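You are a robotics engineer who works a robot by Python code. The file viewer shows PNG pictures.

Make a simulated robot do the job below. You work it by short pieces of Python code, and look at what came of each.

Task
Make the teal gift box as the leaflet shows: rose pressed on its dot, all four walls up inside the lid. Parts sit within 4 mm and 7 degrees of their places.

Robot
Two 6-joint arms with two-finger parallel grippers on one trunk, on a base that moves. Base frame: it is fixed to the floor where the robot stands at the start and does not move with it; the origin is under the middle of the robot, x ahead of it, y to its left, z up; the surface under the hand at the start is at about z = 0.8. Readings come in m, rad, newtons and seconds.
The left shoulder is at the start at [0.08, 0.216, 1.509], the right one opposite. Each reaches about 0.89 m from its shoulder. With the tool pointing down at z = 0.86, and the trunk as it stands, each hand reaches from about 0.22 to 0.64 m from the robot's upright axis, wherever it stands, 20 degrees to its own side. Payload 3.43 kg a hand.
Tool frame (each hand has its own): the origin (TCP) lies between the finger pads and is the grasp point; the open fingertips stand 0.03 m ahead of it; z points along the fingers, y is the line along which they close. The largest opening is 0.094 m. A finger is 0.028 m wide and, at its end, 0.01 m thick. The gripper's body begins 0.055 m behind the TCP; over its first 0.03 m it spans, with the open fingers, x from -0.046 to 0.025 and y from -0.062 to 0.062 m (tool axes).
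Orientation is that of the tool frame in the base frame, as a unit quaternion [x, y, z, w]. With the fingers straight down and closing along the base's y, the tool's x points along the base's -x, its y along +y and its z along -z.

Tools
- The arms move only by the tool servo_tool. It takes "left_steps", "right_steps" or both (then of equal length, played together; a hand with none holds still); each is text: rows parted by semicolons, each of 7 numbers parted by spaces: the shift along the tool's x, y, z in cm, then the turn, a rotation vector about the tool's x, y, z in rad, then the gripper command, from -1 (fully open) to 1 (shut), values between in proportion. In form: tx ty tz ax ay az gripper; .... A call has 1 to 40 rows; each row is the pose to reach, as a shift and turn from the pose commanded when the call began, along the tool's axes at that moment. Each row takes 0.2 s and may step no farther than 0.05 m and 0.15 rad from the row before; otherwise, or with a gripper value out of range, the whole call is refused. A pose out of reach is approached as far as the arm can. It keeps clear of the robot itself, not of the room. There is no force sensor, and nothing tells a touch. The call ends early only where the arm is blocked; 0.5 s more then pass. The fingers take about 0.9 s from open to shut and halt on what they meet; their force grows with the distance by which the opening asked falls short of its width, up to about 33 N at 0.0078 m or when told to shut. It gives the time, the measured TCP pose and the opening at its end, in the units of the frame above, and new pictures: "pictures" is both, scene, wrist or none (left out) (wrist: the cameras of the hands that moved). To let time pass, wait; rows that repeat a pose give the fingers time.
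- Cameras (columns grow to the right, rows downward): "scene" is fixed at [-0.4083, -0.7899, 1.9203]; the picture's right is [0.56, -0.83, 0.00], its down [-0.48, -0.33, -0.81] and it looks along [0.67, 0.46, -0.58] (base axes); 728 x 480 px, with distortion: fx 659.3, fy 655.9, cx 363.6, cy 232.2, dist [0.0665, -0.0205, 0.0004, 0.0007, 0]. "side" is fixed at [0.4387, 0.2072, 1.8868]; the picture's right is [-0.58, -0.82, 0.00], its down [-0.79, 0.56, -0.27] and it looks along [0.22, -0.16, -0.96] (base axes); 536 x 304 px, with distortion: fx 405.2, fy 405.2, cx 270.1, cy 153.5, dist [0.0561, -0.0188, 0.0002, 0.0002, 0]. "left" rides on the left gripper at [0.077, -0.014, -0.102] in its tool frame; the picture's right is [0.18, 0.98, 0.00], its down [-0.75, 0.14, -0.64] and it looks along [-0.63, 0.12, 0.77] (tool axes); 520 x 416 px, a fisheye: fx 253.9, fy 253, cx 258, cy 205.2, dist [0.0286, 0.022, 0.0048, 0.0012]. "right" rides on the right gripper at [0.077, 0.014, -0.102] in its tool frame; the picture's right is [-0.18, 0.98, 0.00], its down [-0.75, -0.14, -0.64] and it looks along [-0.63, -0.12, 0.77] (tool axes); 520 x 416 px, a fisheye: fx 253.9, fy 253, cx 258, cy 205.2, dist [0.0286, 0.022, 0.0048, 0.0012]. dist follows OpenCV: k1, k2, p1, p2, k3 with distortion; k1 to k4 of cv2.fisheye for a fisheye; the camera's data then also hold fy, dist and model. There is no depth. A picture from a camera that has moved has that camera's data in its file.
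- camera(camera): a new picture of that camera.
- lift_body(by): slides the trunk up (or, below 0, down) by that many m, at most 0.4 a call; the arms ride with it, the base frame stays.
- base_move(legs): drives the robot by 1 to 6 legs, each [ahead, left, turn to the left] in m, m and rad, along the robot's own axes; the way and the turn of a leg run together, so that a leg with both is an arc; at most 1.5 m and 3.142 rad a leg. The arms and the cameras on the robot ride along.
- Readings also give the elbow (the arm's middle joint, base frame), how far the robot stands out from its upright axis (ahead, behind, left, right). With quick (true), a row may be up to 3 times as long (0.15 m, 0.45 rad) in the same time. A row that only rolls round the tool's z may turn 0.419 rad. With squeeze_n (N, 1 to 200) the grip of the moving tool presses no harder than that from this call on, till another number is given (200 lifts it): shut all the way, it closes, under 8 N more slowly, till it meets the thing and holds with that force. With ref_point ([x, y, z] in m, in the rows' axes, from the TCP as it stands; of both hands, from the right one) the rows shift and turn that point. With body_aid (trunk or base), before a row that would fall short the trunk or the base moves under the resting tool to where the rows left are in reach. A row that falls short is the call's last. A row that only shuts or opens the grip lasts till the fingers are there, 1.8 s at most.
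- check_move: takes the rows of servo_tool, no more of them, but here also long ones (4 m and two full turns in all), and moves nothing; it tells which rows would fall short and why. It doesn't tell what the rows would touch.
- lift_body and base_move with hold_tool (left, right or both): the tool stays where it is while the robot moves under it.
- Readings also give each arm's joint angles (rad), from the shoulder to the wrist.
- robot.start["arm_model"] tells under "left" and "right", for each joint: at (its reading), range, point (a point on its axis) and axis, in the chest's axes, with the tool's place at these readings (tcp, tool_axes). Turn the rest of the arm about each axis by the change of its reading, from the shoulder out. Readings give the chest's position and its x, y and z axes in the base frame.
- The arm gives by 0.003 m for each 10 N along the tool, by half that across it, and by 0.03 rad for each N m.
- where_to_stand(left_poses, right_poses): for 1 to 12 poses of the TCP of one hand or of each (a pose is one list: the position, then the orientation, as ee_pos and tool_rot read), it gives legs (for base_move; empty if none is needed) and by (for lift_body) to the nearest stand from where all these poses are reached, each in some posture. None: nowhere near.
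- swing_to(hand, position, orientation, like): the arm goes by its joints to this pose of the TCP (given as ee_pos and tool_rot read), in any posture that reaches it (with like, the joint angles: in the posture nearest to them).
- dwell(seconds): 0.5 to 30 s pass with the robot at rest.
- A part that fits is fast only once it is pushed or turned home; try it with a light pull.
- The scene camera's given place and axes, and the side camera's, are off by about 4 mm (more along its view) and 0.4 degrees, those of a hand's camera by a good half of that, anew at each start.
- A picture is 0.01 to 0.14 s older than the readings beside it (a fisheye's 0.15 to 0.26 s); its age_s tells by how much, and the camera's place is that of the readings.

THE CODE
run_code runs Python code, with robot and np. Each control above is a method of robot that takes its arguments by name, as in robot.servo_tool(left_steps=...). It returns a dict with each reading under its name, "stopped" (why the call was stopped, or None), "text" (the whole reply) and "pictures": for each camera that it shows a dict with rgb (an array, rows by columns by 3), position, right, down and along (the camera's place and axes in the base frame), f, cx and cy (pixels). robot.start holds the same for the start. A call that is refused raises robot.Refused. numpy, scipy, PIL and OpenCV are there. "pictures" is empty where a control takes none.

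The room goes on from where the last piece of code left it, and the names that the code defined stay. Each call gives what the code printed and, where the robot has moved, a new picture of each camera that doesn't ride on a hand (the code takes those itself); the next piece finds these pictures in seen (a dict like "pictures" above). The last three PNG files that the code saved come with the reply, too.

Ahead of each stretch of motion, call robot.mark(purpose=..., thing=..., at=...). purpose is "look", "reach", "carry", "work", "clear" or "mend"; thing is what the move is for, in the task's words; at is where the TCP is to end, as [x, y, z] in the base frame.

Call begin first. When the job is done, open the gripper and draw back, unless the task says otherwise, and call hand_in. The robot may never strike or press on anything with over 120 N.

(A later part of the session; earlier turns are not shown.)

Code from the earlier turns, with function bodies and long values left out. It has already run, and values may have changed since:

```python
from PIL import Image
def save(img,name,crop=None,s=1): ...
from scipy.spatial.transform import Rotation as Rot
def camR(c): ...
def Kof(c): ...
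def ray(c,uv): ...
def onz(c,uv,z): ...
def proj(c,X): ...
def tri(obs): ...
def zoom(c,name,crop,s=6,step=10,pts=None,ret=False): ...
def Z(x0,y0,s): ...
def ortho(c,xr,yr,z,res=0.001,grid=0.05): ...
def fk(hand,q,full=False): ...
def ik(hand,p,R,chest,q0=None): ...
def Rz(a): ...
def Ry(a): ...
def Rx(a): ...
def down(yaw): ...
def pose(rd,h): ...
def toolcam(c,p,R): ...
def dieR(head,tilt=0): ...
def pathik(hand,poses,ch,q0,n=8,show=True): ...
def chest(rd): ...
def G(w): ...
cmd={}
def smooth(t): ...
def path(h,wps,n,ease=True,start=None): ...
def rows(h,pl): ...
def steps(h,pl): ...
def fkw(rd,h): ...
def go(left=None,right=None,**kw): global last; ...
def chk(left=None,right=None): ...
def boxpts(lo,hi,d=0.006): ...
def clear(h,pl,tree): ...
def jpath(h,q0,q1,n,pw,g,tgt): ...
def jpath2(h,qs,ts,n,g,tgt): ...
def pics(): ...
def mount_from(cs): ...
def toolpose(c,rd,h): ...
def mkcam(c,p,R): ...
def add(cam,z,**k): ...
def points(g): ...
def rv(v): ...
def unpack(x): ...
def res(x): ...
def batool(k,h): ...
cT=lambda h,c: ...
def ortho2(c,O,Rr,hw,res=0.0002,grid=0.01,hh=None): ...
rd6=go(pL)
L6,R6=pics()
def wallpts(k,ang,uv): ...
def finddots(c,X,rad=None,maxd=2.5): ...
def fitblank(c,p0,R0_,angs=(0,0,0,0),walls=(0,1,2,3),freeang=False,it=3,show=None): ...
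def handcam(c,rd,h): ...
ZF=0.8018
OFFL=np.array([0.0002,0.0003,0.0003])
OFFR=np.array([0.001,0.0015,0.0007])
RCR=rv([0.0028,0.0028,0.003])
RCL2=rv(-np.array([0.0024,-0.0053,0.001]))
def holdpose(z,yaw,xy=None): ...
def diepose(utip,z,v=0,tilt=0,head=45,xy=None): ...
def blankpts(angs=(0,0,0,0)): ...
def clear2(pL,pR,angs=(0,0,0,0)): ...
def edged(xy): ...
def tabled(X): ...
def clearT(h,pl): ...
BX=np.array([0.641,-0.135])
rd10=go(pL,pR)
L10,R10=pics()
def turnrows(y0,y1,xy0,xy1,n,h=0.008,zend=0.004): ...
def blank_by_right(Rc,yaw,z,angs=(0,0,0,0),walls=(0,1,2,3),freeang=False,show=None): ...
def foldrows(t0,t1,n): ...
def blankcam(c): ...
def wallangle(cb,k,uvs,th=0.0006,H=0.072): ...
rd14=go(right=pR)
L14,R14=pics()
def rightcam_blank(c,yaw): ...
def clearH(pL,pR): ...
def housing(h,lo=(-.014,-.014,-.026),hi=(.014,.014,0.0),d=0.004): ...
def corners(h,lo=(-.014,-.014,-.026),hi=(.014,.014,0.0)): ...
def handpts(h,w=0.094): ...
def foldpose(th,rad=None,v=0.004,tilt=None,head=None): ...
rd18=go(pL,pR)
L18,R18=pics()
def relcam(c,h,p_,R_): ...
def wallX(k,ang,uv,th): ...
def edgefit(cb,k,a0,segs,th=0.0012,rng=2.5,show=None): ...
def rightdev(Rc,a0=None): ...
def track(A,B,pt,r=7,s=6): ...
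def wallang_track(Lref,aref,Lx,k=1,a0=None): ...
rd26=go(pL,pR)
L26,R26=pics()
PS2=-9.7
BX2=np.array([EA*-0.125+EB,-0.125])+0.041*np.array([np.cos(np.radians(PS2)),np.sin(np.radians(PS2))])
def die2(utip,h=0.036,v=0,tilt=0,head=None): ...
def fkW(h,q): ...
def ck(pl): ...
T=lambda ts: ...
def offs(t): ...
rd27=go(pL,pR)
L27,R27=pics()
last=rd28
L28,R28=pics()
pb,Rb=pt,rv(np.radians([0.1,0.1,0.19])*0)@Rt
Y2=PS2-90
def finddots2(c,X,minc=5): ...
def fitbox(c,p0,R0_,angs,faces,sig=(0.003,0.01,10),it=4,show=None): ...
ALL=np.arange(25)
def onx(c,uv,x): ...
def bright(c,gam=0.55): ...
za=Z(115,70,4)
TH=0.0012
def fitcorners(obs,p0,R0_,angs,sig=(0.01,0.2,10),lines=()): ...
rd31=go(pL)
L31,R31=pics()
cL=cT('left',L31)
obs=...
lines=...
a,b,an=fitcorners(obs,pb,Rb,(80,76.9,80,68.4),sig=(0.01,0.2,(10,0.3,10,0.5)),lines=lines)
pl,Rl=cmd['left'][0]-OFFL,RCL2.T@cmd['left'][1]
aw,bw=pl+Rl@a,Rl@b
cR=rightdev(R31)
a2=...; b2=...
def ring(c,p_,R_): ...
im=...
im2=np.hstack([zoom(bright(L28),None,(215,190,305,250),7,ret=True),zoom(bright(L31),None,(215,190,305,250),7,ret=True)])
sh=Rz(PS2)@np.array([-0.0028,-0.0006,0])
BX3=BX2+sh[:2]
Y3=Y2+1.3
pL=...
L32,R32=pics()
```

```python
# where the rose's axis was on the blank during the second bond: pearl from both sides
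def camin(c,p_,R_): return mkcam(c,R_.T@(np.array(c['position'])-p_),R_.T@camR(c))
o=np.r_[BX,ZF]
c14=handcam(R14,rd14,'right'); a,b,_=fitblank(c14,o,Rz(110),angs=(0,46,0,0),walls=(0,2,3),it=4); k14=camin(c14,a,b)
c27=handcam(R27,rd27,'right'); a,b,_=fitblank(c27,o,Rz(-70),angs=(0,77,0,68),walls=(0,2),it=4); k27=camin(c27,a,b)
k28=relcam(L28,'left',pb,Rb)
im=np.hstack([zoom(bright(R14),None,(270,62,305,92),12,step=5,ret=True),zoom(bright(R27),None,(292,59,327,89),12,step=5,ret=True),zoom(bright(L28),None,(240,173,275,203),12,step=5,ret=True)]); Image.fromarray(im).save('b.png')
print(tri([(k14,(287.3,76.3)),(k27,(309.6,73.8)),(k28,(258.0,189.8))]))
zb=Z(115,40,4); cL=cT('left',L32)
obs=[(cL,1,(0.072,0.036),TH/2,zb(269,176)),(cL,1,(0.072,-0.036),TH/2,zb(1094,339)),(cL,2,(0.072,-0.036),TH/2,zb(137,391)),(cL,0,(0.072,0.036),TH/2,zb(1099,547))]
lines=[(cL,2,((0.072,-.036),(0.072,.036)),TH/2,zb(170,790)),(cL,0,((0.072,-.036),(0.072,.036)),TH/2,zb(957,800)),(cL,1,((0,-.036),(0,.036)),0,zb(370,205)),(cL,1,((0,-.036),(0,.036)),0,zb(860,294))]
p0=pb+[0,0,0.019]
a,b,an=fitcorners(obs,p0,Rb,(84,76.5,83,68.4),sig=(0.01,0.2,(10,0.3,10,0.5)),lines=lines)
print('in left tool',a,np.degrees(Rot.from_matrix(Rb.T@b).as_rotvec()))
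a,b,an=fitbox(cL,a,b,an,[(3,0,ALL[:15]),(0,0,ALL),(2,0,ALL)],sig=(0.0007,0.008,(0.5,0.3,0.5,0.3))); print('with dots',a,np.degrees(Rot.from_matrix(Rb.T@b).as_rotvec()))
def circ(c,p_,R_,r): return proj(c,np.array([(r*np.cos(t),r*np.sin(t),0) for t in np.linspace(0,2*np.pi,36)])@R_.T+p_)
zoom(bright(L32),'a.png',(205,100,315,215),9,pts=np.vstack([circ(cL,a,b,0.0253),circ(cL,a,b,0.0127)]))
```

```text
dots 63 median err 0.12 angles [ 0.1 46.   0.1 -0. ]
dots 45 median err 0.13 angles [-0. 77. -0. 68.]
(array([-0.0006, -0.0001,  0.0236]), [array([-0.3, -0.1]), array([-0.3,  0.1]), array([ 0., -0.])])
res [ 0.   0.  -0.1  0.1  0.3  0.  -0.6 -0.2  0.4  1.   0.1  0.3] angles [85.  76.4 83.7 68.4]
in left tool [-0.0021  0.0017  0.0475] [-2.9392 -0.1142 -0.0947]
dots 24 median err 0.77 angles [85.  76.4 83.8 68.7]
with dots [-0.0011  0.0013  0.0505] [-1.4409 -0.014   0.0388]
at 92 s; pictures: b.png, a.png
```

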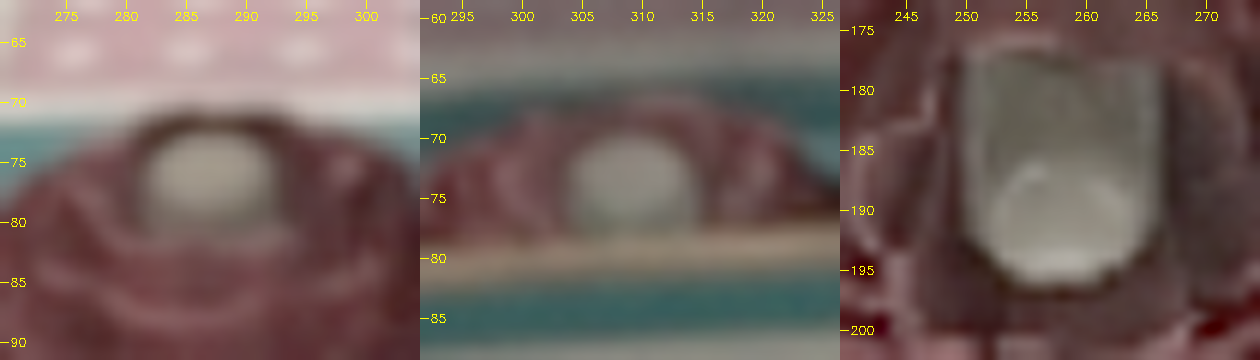

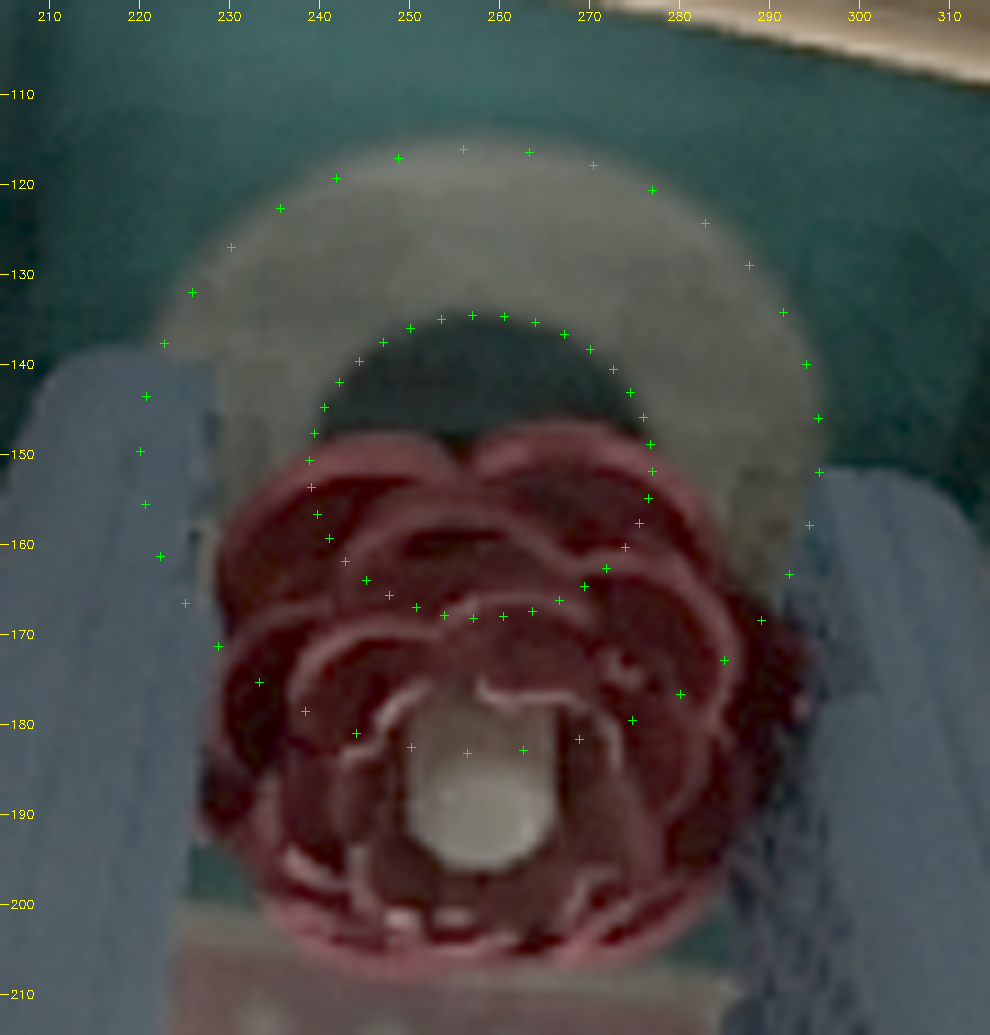

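```python
robot.mark(purpose='mend',thing='rose pressed on its dot again',at=list(holdpose(ZF,Y3,BX3)[0]))
pL=[holdpose(ZF+z,Y3,BX3)+(1.0,) for z in (0.014,0.008,0.004,0.0015,0,-0.002,-0.004,-0.005,-0.005,-0.005,-0.005)]
rd33=go(pL)
L33,R33=pics()
cL=cT('left',L33)
im=np.hstack([zoom(bright(L28),None,(205,100,315,255),5,pts=ring(cL,pb,Rb),ret=True),zoom(bright(L33),None,(205,100,315,255),5,pts=ring(cL,pb,Rb),ret=True)]); Image.fromarray(im).save('a.png')
zoom(bright(R33),'c.png',(120,70,380,260),5); zoom(bright(L33),'b.png',(115,70,425,265),4)
```

```text
t 94.6 stopped None
left cmd [ 0.6205 -0.13    0.8279] read [ 0.6206 -0.1298  0.831 ] rot err [ 0.0026 -0.0066  0.002 ] w 0.0366
at 95 s; pictures: scene, side, a.png, c.png, b.png
```

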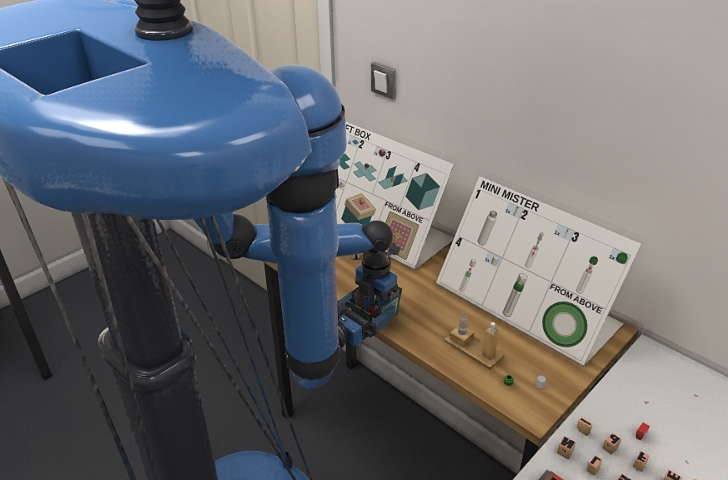

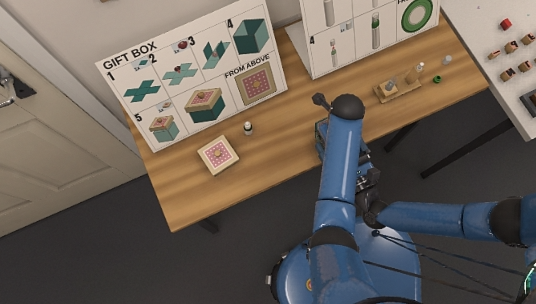

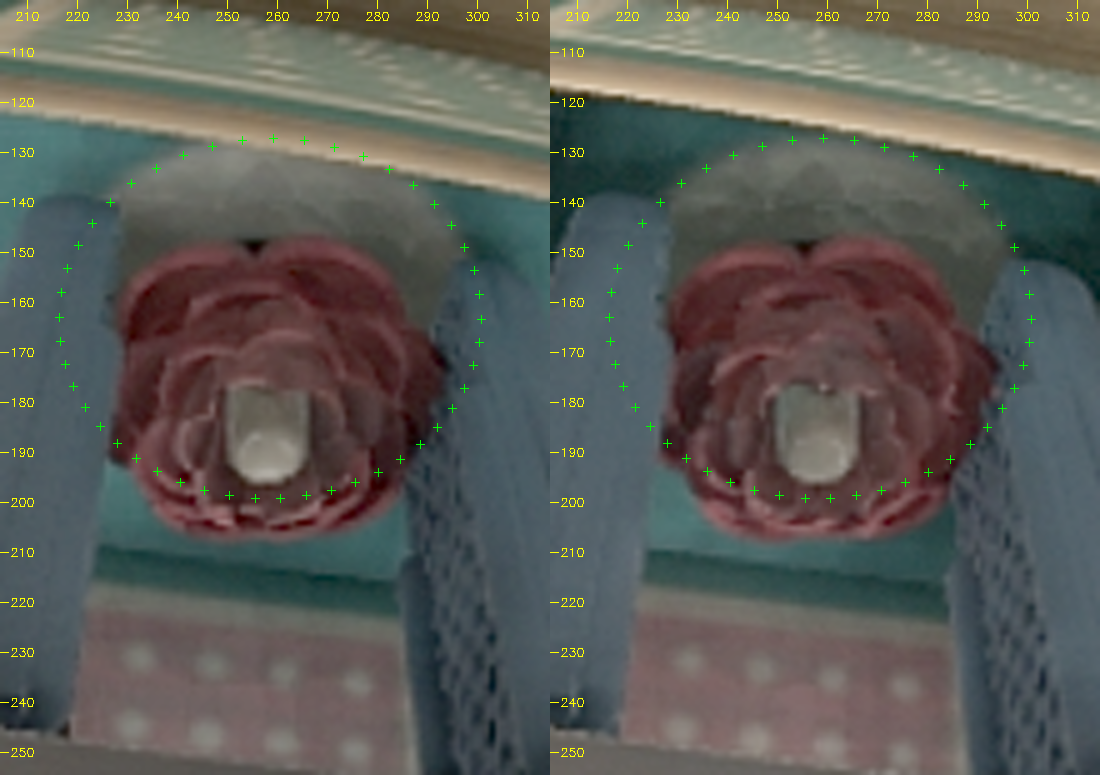

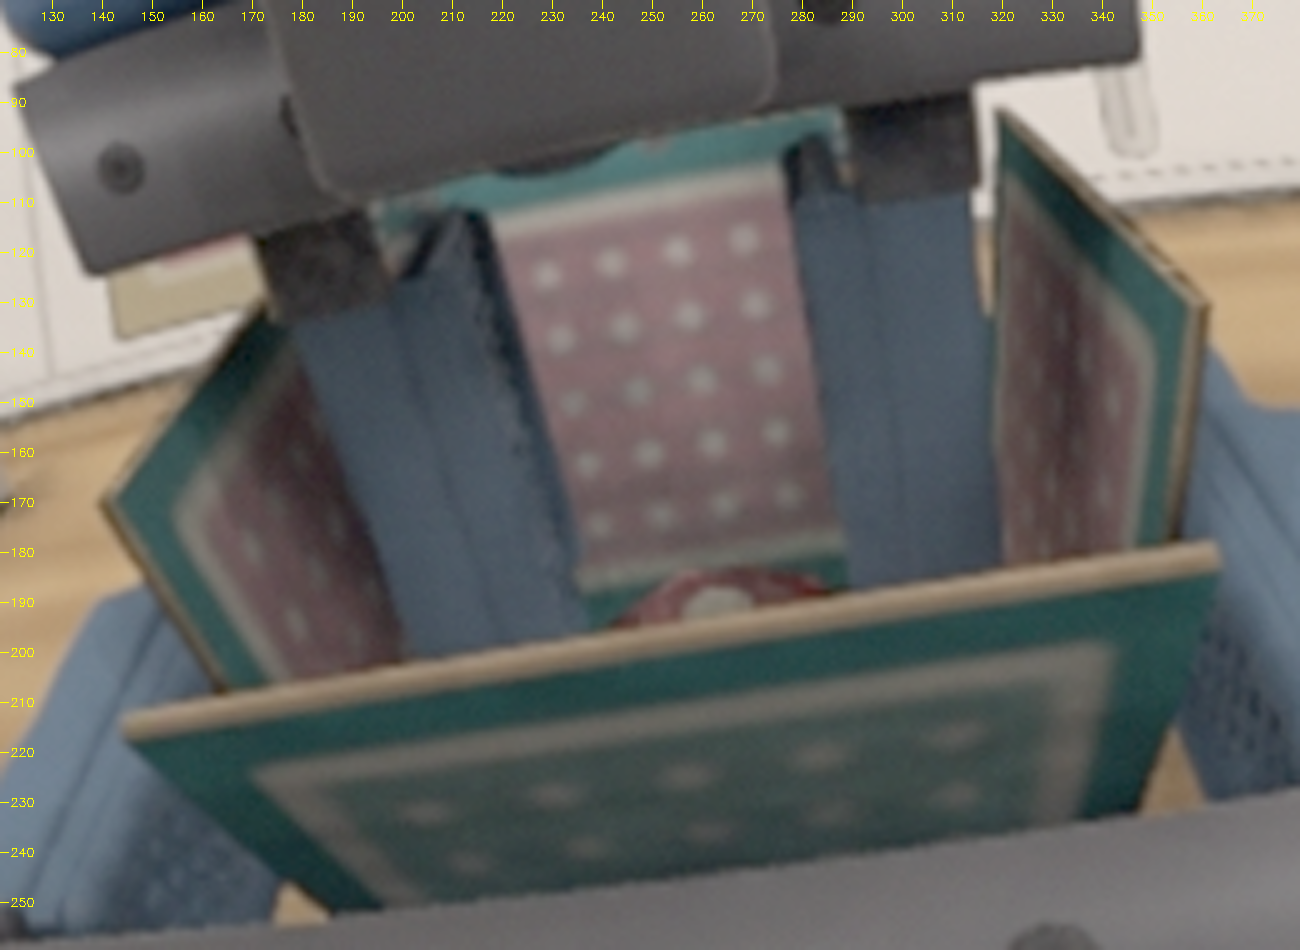

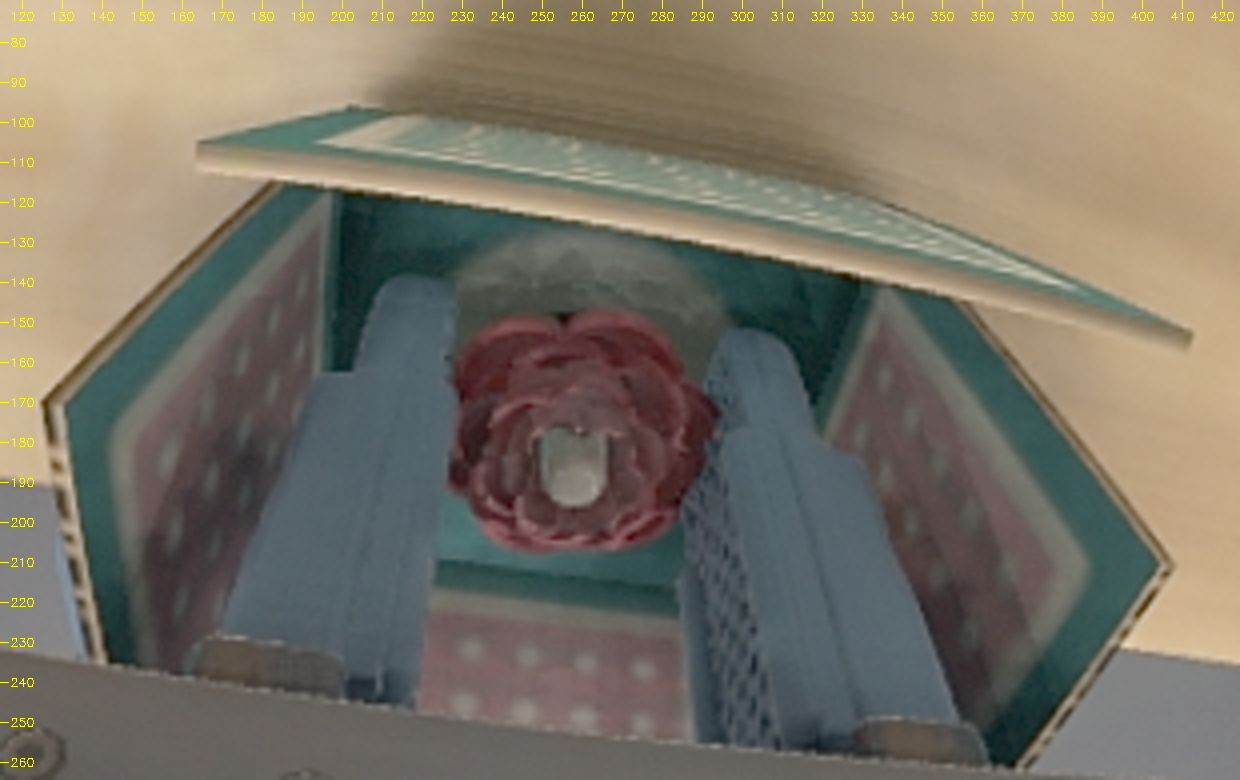

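```python
robot.mark(purpose='work',thing='rose: light pull',at=list(holdpose(ZF+0.004,Y3,BX3)[0]))
pL=[holdpose(ZF+z,Y3,BX3)+(1.0,) for z in (-0.002,0.0005,0.0025,0.004,0.004,0.004)]
rd34=go(pL)
L34,R34=pics()
print('box in left camera moved',[track(bright(L33),bright(L34),p_,6,8) for p_ in ((165,108),(408,153),(129,170),(255,234))])
print('box in right camera moved',[track(R33,R34,p_,6,12) for p_ in ((147,213),(360,181),(242,122))])
zoom(bright(L34),'b.png',(115,70,425,265),4)
```

```text
t 95.9 stopped None
left cmd [ 0.6205 -0.13    0.8369] read [ 0.6196 -0.1308  0.8362] rot err [ 0.0051 -0.0008  0.002 ] w 0.0366
box in left camera moved [array([ 3.85, -4.15]), array([-4.55, -5.15]), array([ 4.45, -5.65]), array([ 0.05, -3.65])]
box in right camera moved [array([-1.65,  0.15]), array([ 0.55, -0.45]), array([-0.45,  0.05])]
at 96 s; pictures: scene, side, b.png
```

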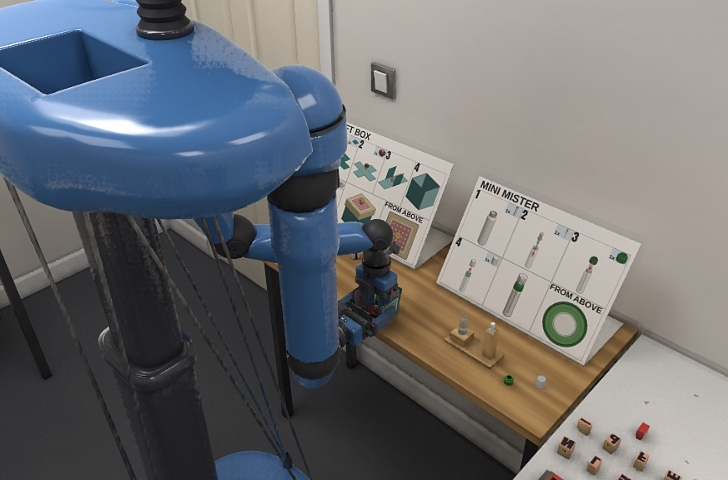

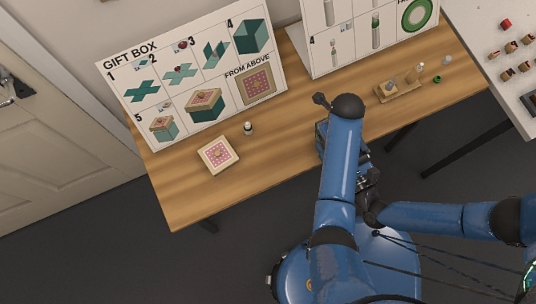

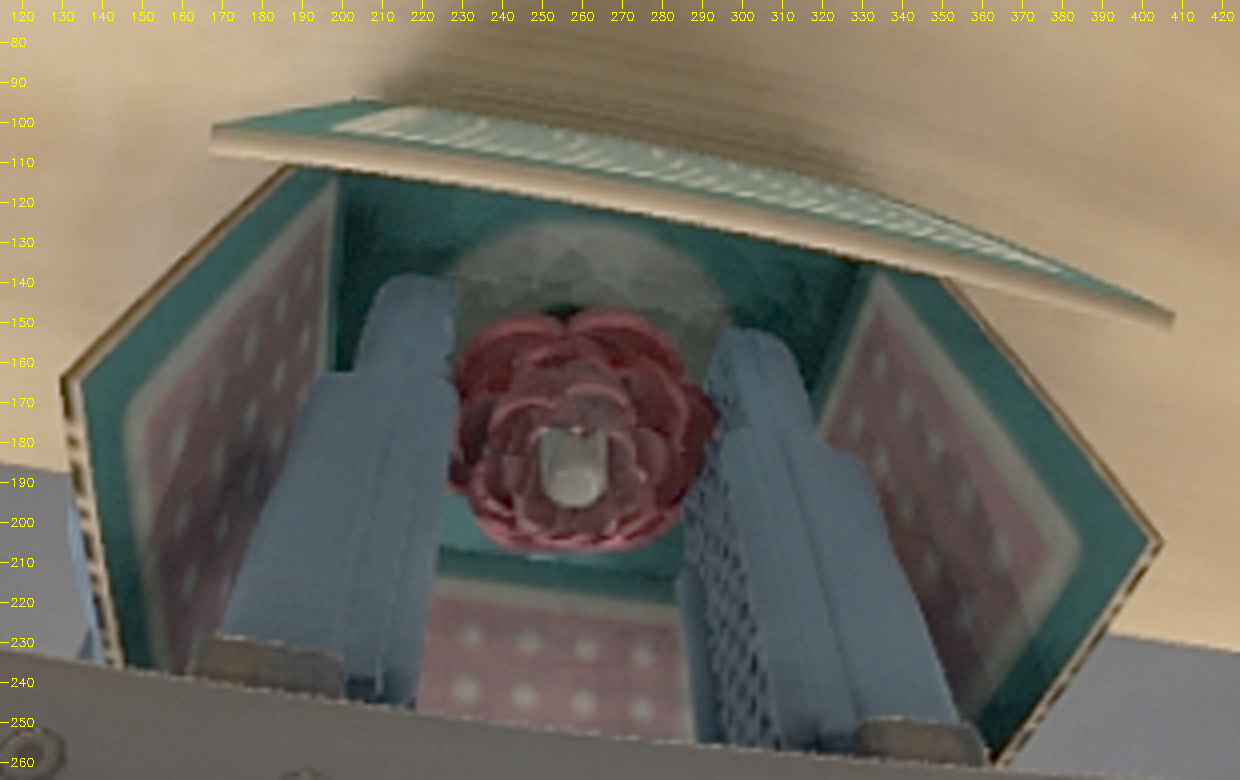

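```python
print('left z by reading, camera, joints: press3',rd33['left_ee_pos'][2],2*toolpose(L33,rd33,'left')[0][2]-rd33['left_ee_pos'][2],fkw(rd33,'left')[0][2])
for nm,rd_,Lx in (('press1',rd6,L6),('press2',rd10,L10),('walls',rd18,L18),('walls',rd26,L26),('light',rd31,L31),('pull',rd34,L34)):
    print(nm,rd_['left_ee_pos'][2],round(2*toolpose(Lx,rd_,'left')[0][2]-rd_['left_ee_pos'][2],4),round(fkw(rd_,'left')[0][2],4))
cL=cT('left',L33)
obs=[(cL,1,(0.072,0.036),TH/2,za(196,155)),(cL,1,(0.072,-0.036),TH/2,za(1191,341)),(cL,2,(0.072,-0.036),TH/2,za(52,403)),(cL,0,(0.072,0.036),TH/2,za(1167,565)),(cL,1,(0,0.036),TH,za(350,105))]
lines=[(cL,3,((0,-.036),(0,.036)),0,za(440,560)),(cL,3,((0,-.036),(0,.036)),0,za(675,587)),(cL,2,((0.072,-.036),(0.072,.036)),TH/2,za(97,655)),(cL,0,((0.072,-.036),(0.072,.036)),TH/2,za(1025,762))]
a,b,an=fitcorners(obs,pb,Rb,(84,76.5,83,68.4),sig=(0.01,0.003,(10,3,10,0.5)),lines=lines); print(a,pb,np.degrees(Rot.from_matrix(Rb.T@b).as_rotvec()))
print('pearl',track(bright(L28),bright(L33),(258,190),8),track(bright(L28),bright(L34),(258,190),8),'near wall dots',track(bright(L28),bright(L33),(254,233),10))
```

```text
left z by reading, camera, joints: press3 0.831 0.8328753800610966 0.8318572316077503
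press1 0.8371 0.8349 0.8361
press2 0.8356 0.836 0.8351
walls 0.8318 0.8311 0.8321
walls 0.8317 0.8322 0.8322
light 0.8335 0.8331 0.8341
pull 0.8362 0.8367 0.8371
res [-0.1 -0.  -0.2 -0.1 -0.1  0.5 -0.1 -0.5  2.6 -0.8  0.   0.7  0.   0.2] angles [85.  76.2 83.  68.4]
[-0.0007  0.0019  0.031 ] [-0.0005  0.0016  0.0309] [ 0.0139  0.0283 -0.0376]
pearl [0.25 0.05] [0.25 0.15] near wall dots [-0.35  0.75]
at 96 s; pictures: none, as the robot has not moved
```

```python
import inspect
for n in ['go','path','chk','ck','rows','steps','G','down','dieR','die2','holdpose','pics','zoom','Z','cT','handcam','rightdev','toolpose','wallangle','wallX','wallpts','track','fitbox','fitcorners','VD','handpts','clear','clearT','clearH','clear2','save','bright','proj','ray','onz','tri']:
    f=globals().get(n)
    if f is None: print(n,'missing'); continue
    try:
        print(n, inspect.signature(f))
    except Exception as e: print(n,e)
print(cmd)
print('pb',pb,'Rb',Rb,'OFFL',OFFL,'RCL2',RCL2,'OFFR',OFFR,'RCR',RCR)
print({k:v for k,v in last.items() if k not in ('pictures',)})
```

```text
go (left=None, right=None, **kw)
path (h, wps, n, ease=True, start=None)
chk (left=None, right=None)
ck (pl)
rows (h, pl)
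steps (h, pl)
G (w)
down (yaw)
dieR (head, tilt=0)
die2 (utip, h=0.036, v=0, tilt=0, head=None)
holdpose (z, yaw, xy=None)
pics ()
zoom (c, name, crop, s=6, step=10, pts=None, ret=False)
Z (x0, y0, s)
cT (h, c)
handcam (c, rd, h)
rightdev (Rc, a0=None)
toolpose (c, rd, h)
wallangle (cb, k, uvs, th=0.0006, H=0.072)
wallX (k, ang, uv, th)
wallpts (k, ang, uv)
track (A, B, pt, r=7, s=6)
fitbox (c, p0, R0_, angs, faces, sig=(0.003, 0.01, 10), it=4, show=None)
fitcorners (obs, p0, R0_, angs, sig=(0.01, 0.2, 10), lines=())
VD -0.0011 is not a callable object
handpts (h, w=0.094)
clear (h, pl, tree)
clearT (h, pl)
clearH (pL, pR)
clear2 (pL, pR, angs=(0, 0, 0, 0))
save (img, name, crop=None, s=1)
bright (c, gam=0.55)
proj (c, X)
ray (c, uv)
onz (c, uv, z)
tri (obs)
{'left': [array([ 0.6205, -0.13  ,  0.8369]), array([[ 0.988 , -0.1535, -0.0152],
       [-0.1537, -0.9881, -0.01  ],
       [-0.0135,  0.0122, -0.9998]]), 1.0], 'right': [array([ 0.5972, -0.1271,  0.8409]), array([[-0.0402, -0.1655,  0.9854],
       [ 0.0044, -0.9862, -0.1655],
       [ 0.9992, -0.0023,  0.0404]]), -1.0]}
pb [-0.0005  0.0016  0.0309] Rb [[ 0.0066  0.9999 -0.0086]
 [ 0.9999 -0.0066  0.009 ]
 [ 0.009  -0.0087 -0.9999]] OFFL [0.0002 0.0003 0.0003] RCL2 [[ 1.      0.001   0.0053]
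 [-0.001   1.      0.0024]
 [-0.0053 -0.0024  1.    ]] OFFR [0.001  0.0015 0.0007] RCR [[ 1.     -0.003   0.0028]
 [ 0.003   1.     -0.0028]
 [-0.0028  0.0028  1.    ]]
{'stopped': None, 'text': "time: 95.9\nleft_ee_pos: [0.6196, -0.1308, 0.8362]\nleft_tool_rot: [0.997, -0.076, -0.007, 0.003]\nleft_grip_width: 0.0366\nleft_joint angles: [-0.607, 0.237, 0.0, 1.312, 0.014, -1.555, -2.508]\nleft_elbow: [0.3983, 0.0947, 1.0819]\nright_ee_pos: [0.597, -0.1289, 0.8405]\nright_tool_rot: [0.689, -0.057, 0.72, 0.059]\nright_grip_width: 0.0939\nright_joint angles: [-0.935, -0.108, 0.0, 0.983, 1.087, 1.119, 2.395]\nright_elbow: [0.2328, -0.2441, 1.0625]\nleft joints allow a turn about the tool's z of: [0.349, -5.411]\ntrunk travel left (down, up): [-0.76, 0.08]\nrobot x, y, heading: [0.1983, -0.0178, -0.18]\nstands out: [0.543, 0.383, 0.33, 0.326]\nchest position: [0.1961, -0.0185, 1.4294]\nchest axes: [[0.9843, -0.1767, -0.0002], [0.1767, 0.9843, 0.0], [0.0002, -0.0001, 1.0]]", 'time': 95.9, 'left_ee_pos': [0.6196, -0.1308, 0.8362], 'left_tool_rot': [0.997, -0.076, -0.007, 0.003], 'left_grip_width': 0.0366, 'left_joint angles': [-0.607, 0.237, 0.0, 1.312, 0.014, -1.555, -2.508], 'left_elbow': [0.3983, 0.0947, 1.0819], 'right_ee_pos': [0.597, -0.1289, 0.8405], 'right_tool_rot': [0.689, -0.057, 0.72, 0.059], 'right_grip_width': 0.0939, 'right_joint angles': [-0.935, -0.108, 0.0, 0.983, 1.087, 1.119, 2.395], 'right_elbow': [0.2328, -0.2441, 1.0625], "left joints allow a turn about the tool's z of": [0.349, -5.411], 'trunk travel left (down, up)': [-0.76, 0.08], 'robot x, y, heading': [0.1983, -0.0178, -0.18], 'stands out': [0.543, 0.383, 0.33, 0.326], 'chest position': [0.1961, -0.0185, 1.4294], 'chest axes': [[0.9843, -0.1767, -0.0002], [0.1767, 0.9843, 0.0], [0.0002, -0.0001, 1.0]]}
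at 96 s; pictures: none, as the robot has not moved
```

```python
P=pics()
print(type(P), P.keys() if hasattr(P,'keys') else len(P))
for k in P: print(k, P[k]['rgb'].shape, [kk for kk in P[k].keys()])
```

```text
<class 'tuple'> 2
Traceback (most recent call last):
  File "code84", line 3, in <module>
    for k in P: print(k, P[k]['rgb'].shape, [kk for kk in P[k].keys()])
                         ~^^^
TypeError: tuple indices must be integers or slices, not dict
at 96 s; pictures: none, as the robot has not moved
```

```python
S_,D_=P
print(S_.keys())
from PIL import Image
rl=robot.camera(camera='left'); rr=robot.camera(camera='right')
cl=rl['pictures']['left']; cr=rr['pictures']['right']
print(cl.keys())
im=np.hstack([bright(cl) if isinstance(bright(cl),np.ndarray) else bright(cl)['rgb'], bright(cr) if isinstance(bright(cr),np.ndarray) else bright(cr)['rgb']])
Image.fromarray(im).resize((im.shape[1]*3//2,im.shape[0]*3//2),Image.LANCZOS).save('hands.png')
Image.fromarray(S_['rgb']).resize((1456,960),Image.LANCZOS).save('S.png')
Image.fromarray(D_['rgb']).resize((1608,912),Image.LANCZOS).save('D.png')
```

```text
dict_keys(['position', 'right', 'down', 'along', 'f', 'cx', 'cy', 'fy', 'dist', 'model', 'age_s', 'rgb'])
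dict_keys(['position', 'right', 'down', 'along', 'f', 'cx', 'cy', 'fy', 'dist', 'model', 'age_s', 'rgb'])
at 96 s; pictures: hands.png, S.png, D.png
```

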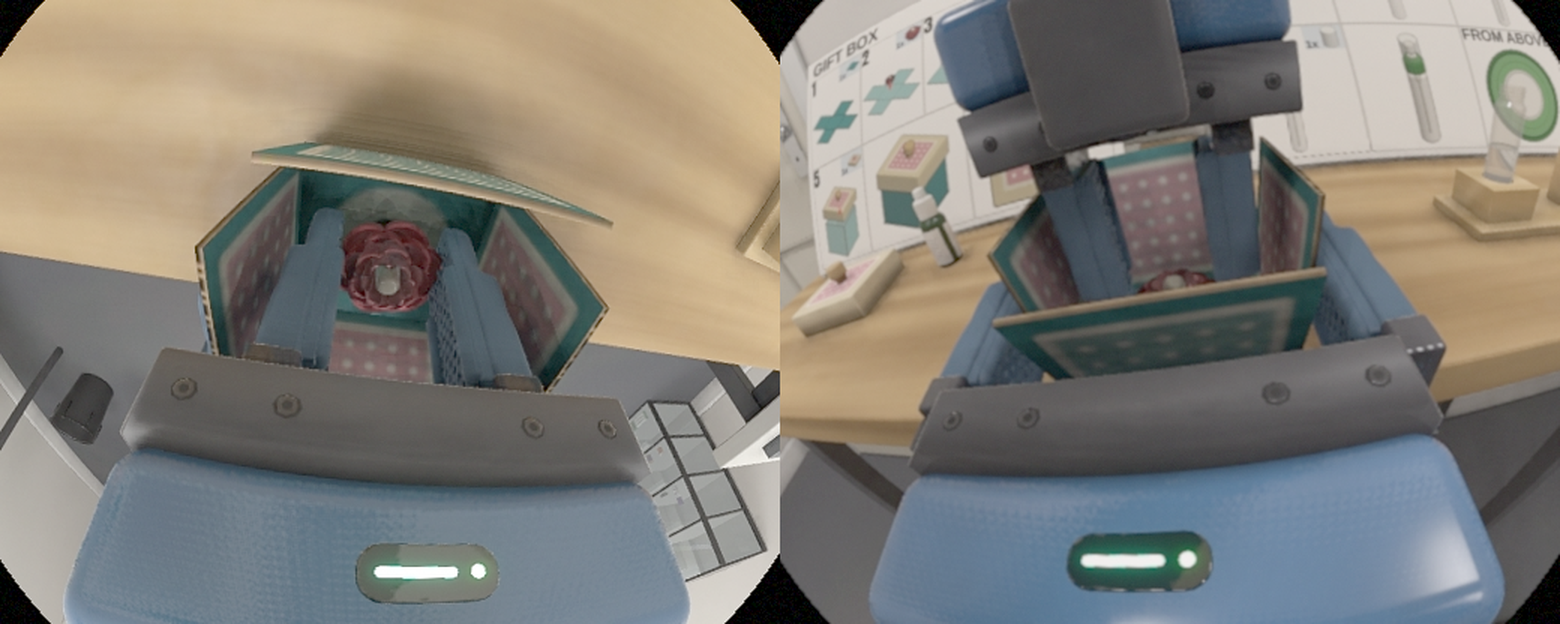

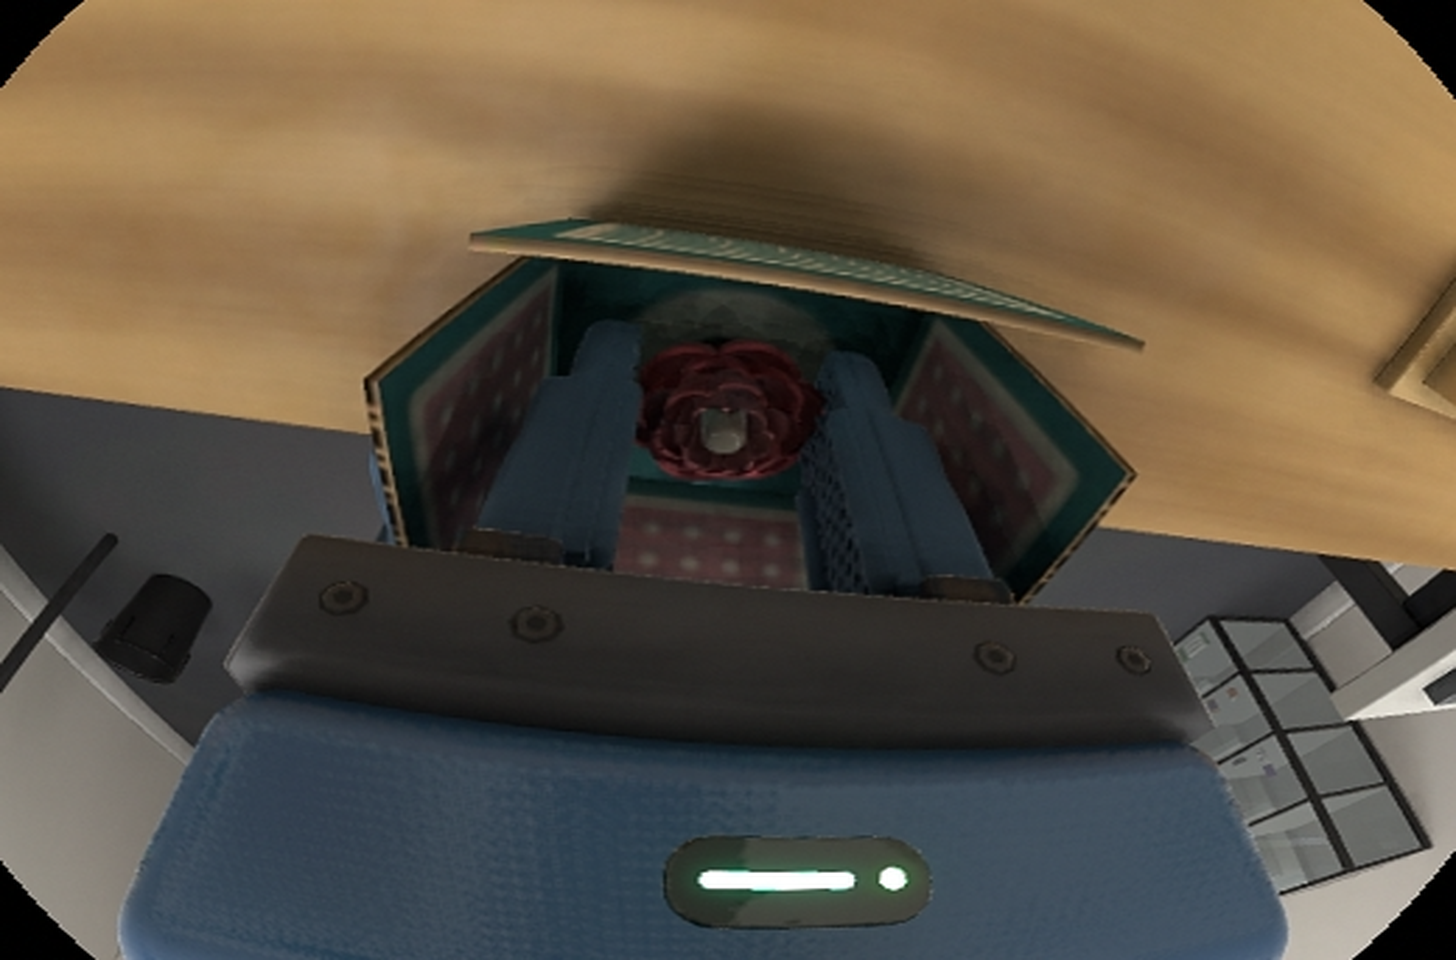

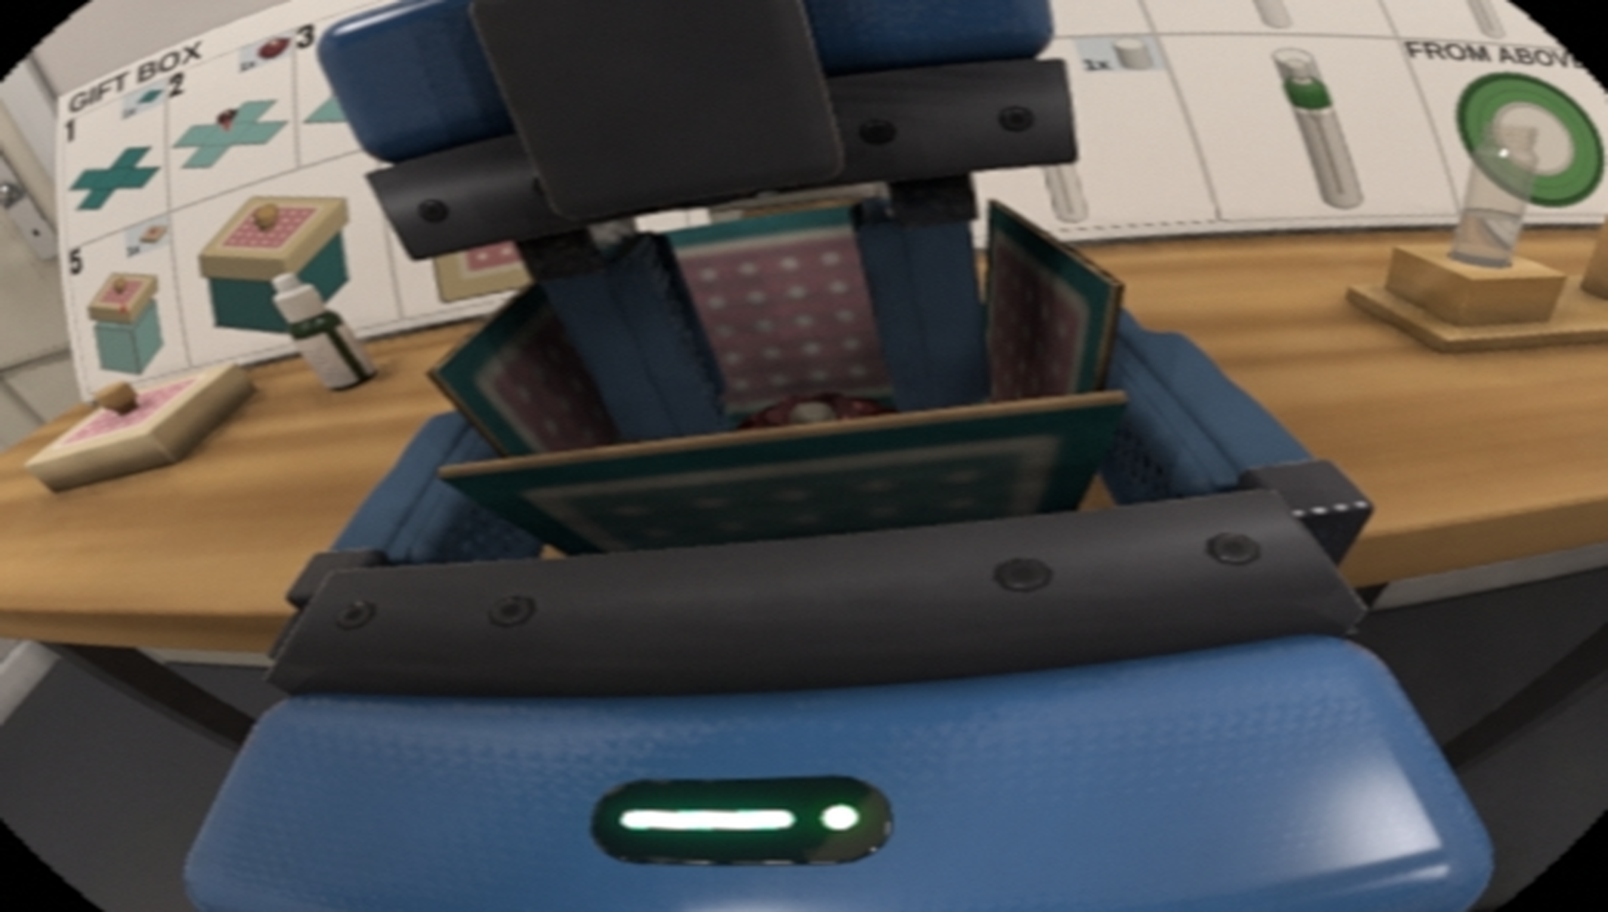

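```python
a=robot.camera(camera='scene')['pictures']['scene']; b=robot.camera(camera='side')['pictures']['side']
Image.fromarray(a['rgb']).resize((1456,960),Image.LANCZOS).save('S.png')
Image.fromarray(b['rgb']).resize((1608,912),Image.LANCZOS).save('D.png')
import dis, io, contextlib
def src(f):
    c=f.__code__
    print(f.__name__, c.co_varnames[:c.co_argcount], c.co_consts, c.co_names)
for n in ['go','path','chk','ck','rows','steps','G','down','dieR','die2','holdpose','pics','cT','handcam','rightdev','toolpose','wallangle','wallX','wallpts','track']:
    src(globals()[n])
```

```text
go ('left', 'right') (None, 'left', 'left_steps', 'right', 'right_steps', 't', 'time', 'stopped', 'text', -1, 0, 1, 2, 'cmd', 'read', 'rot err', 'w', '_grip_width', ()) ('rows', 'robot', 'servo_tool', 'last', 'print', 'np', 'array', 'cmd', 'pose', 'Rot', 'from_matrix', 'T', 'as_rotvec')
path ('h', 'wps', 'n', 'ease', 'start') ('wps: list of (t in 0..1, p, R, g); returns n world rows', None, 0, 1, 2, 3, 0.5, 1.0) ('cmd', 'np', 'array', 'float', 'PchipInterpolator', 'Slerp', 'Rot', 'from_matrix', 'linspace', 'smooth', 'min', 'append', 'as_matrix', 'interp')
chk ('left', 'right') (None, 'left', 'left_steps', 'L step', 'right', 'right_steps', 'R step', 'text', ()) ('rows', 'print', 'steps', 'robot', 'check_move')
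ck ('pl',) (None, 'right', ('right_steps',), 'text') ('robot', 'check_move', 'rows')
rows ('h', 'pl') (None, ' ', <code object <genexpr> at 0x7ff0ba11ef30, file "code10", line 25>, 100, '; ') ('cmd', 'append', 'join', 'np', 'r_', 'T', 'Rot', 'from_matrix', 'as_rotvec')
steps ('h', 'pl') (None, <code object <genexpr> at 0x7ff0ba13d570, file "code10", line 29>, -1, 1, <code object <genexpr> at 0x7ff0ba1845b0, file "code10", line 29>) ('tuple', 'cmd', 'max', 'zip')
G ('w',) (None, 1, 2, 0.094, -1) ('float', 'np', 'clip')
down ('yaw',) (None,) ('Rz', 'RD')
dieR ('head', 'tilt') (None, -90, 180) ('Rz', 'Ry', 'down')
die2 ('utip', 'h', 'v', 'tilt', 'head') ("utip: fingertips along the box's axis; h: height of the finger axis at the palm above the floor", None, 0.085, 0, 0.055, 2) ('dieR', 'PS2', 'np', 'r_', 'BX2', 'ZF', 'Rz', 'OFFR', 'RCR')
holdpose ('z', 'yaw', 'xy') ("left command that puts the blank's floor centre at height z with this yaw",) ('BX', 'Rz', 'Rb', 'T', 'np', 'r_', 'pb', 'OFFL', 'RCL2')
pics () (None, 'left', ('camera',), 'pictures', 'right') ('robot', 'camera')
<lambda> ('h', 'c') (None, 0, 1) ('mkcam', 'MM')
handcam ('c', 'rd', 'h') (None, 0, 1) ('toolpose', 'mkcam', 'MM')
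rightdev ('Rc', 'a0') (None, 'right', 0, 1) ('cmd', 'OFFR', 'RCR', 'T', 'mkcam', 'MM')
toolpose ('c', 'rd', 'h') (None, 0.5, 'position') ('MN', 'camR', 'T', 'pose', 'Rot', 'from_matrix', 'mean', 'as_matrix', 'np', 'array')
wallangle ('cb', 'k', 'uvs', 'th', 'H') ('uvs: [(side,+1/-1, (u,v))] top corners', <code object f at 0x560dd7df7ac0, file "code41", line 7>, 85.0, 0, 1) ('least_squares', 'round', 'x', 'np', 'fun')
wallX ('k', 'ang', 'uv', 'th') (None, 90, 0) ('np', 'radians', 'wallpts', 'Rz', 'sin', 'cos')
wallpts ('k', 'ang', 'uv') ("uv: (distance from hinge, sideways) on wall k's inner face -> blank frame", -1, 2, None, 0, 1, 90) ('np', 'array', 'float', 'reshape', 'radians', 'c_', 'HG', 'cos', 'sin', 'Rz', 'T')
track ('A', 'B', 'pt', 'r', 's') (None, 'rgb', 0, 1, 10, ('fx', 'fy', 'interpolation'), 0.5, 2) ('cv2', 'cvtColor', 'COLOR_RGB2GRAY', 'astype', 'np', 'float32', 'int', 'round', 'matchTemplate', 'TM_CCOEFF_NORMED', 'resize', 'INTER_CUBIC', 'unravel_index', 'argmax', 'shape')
at 96 s; pictures: S.png, D.png
```

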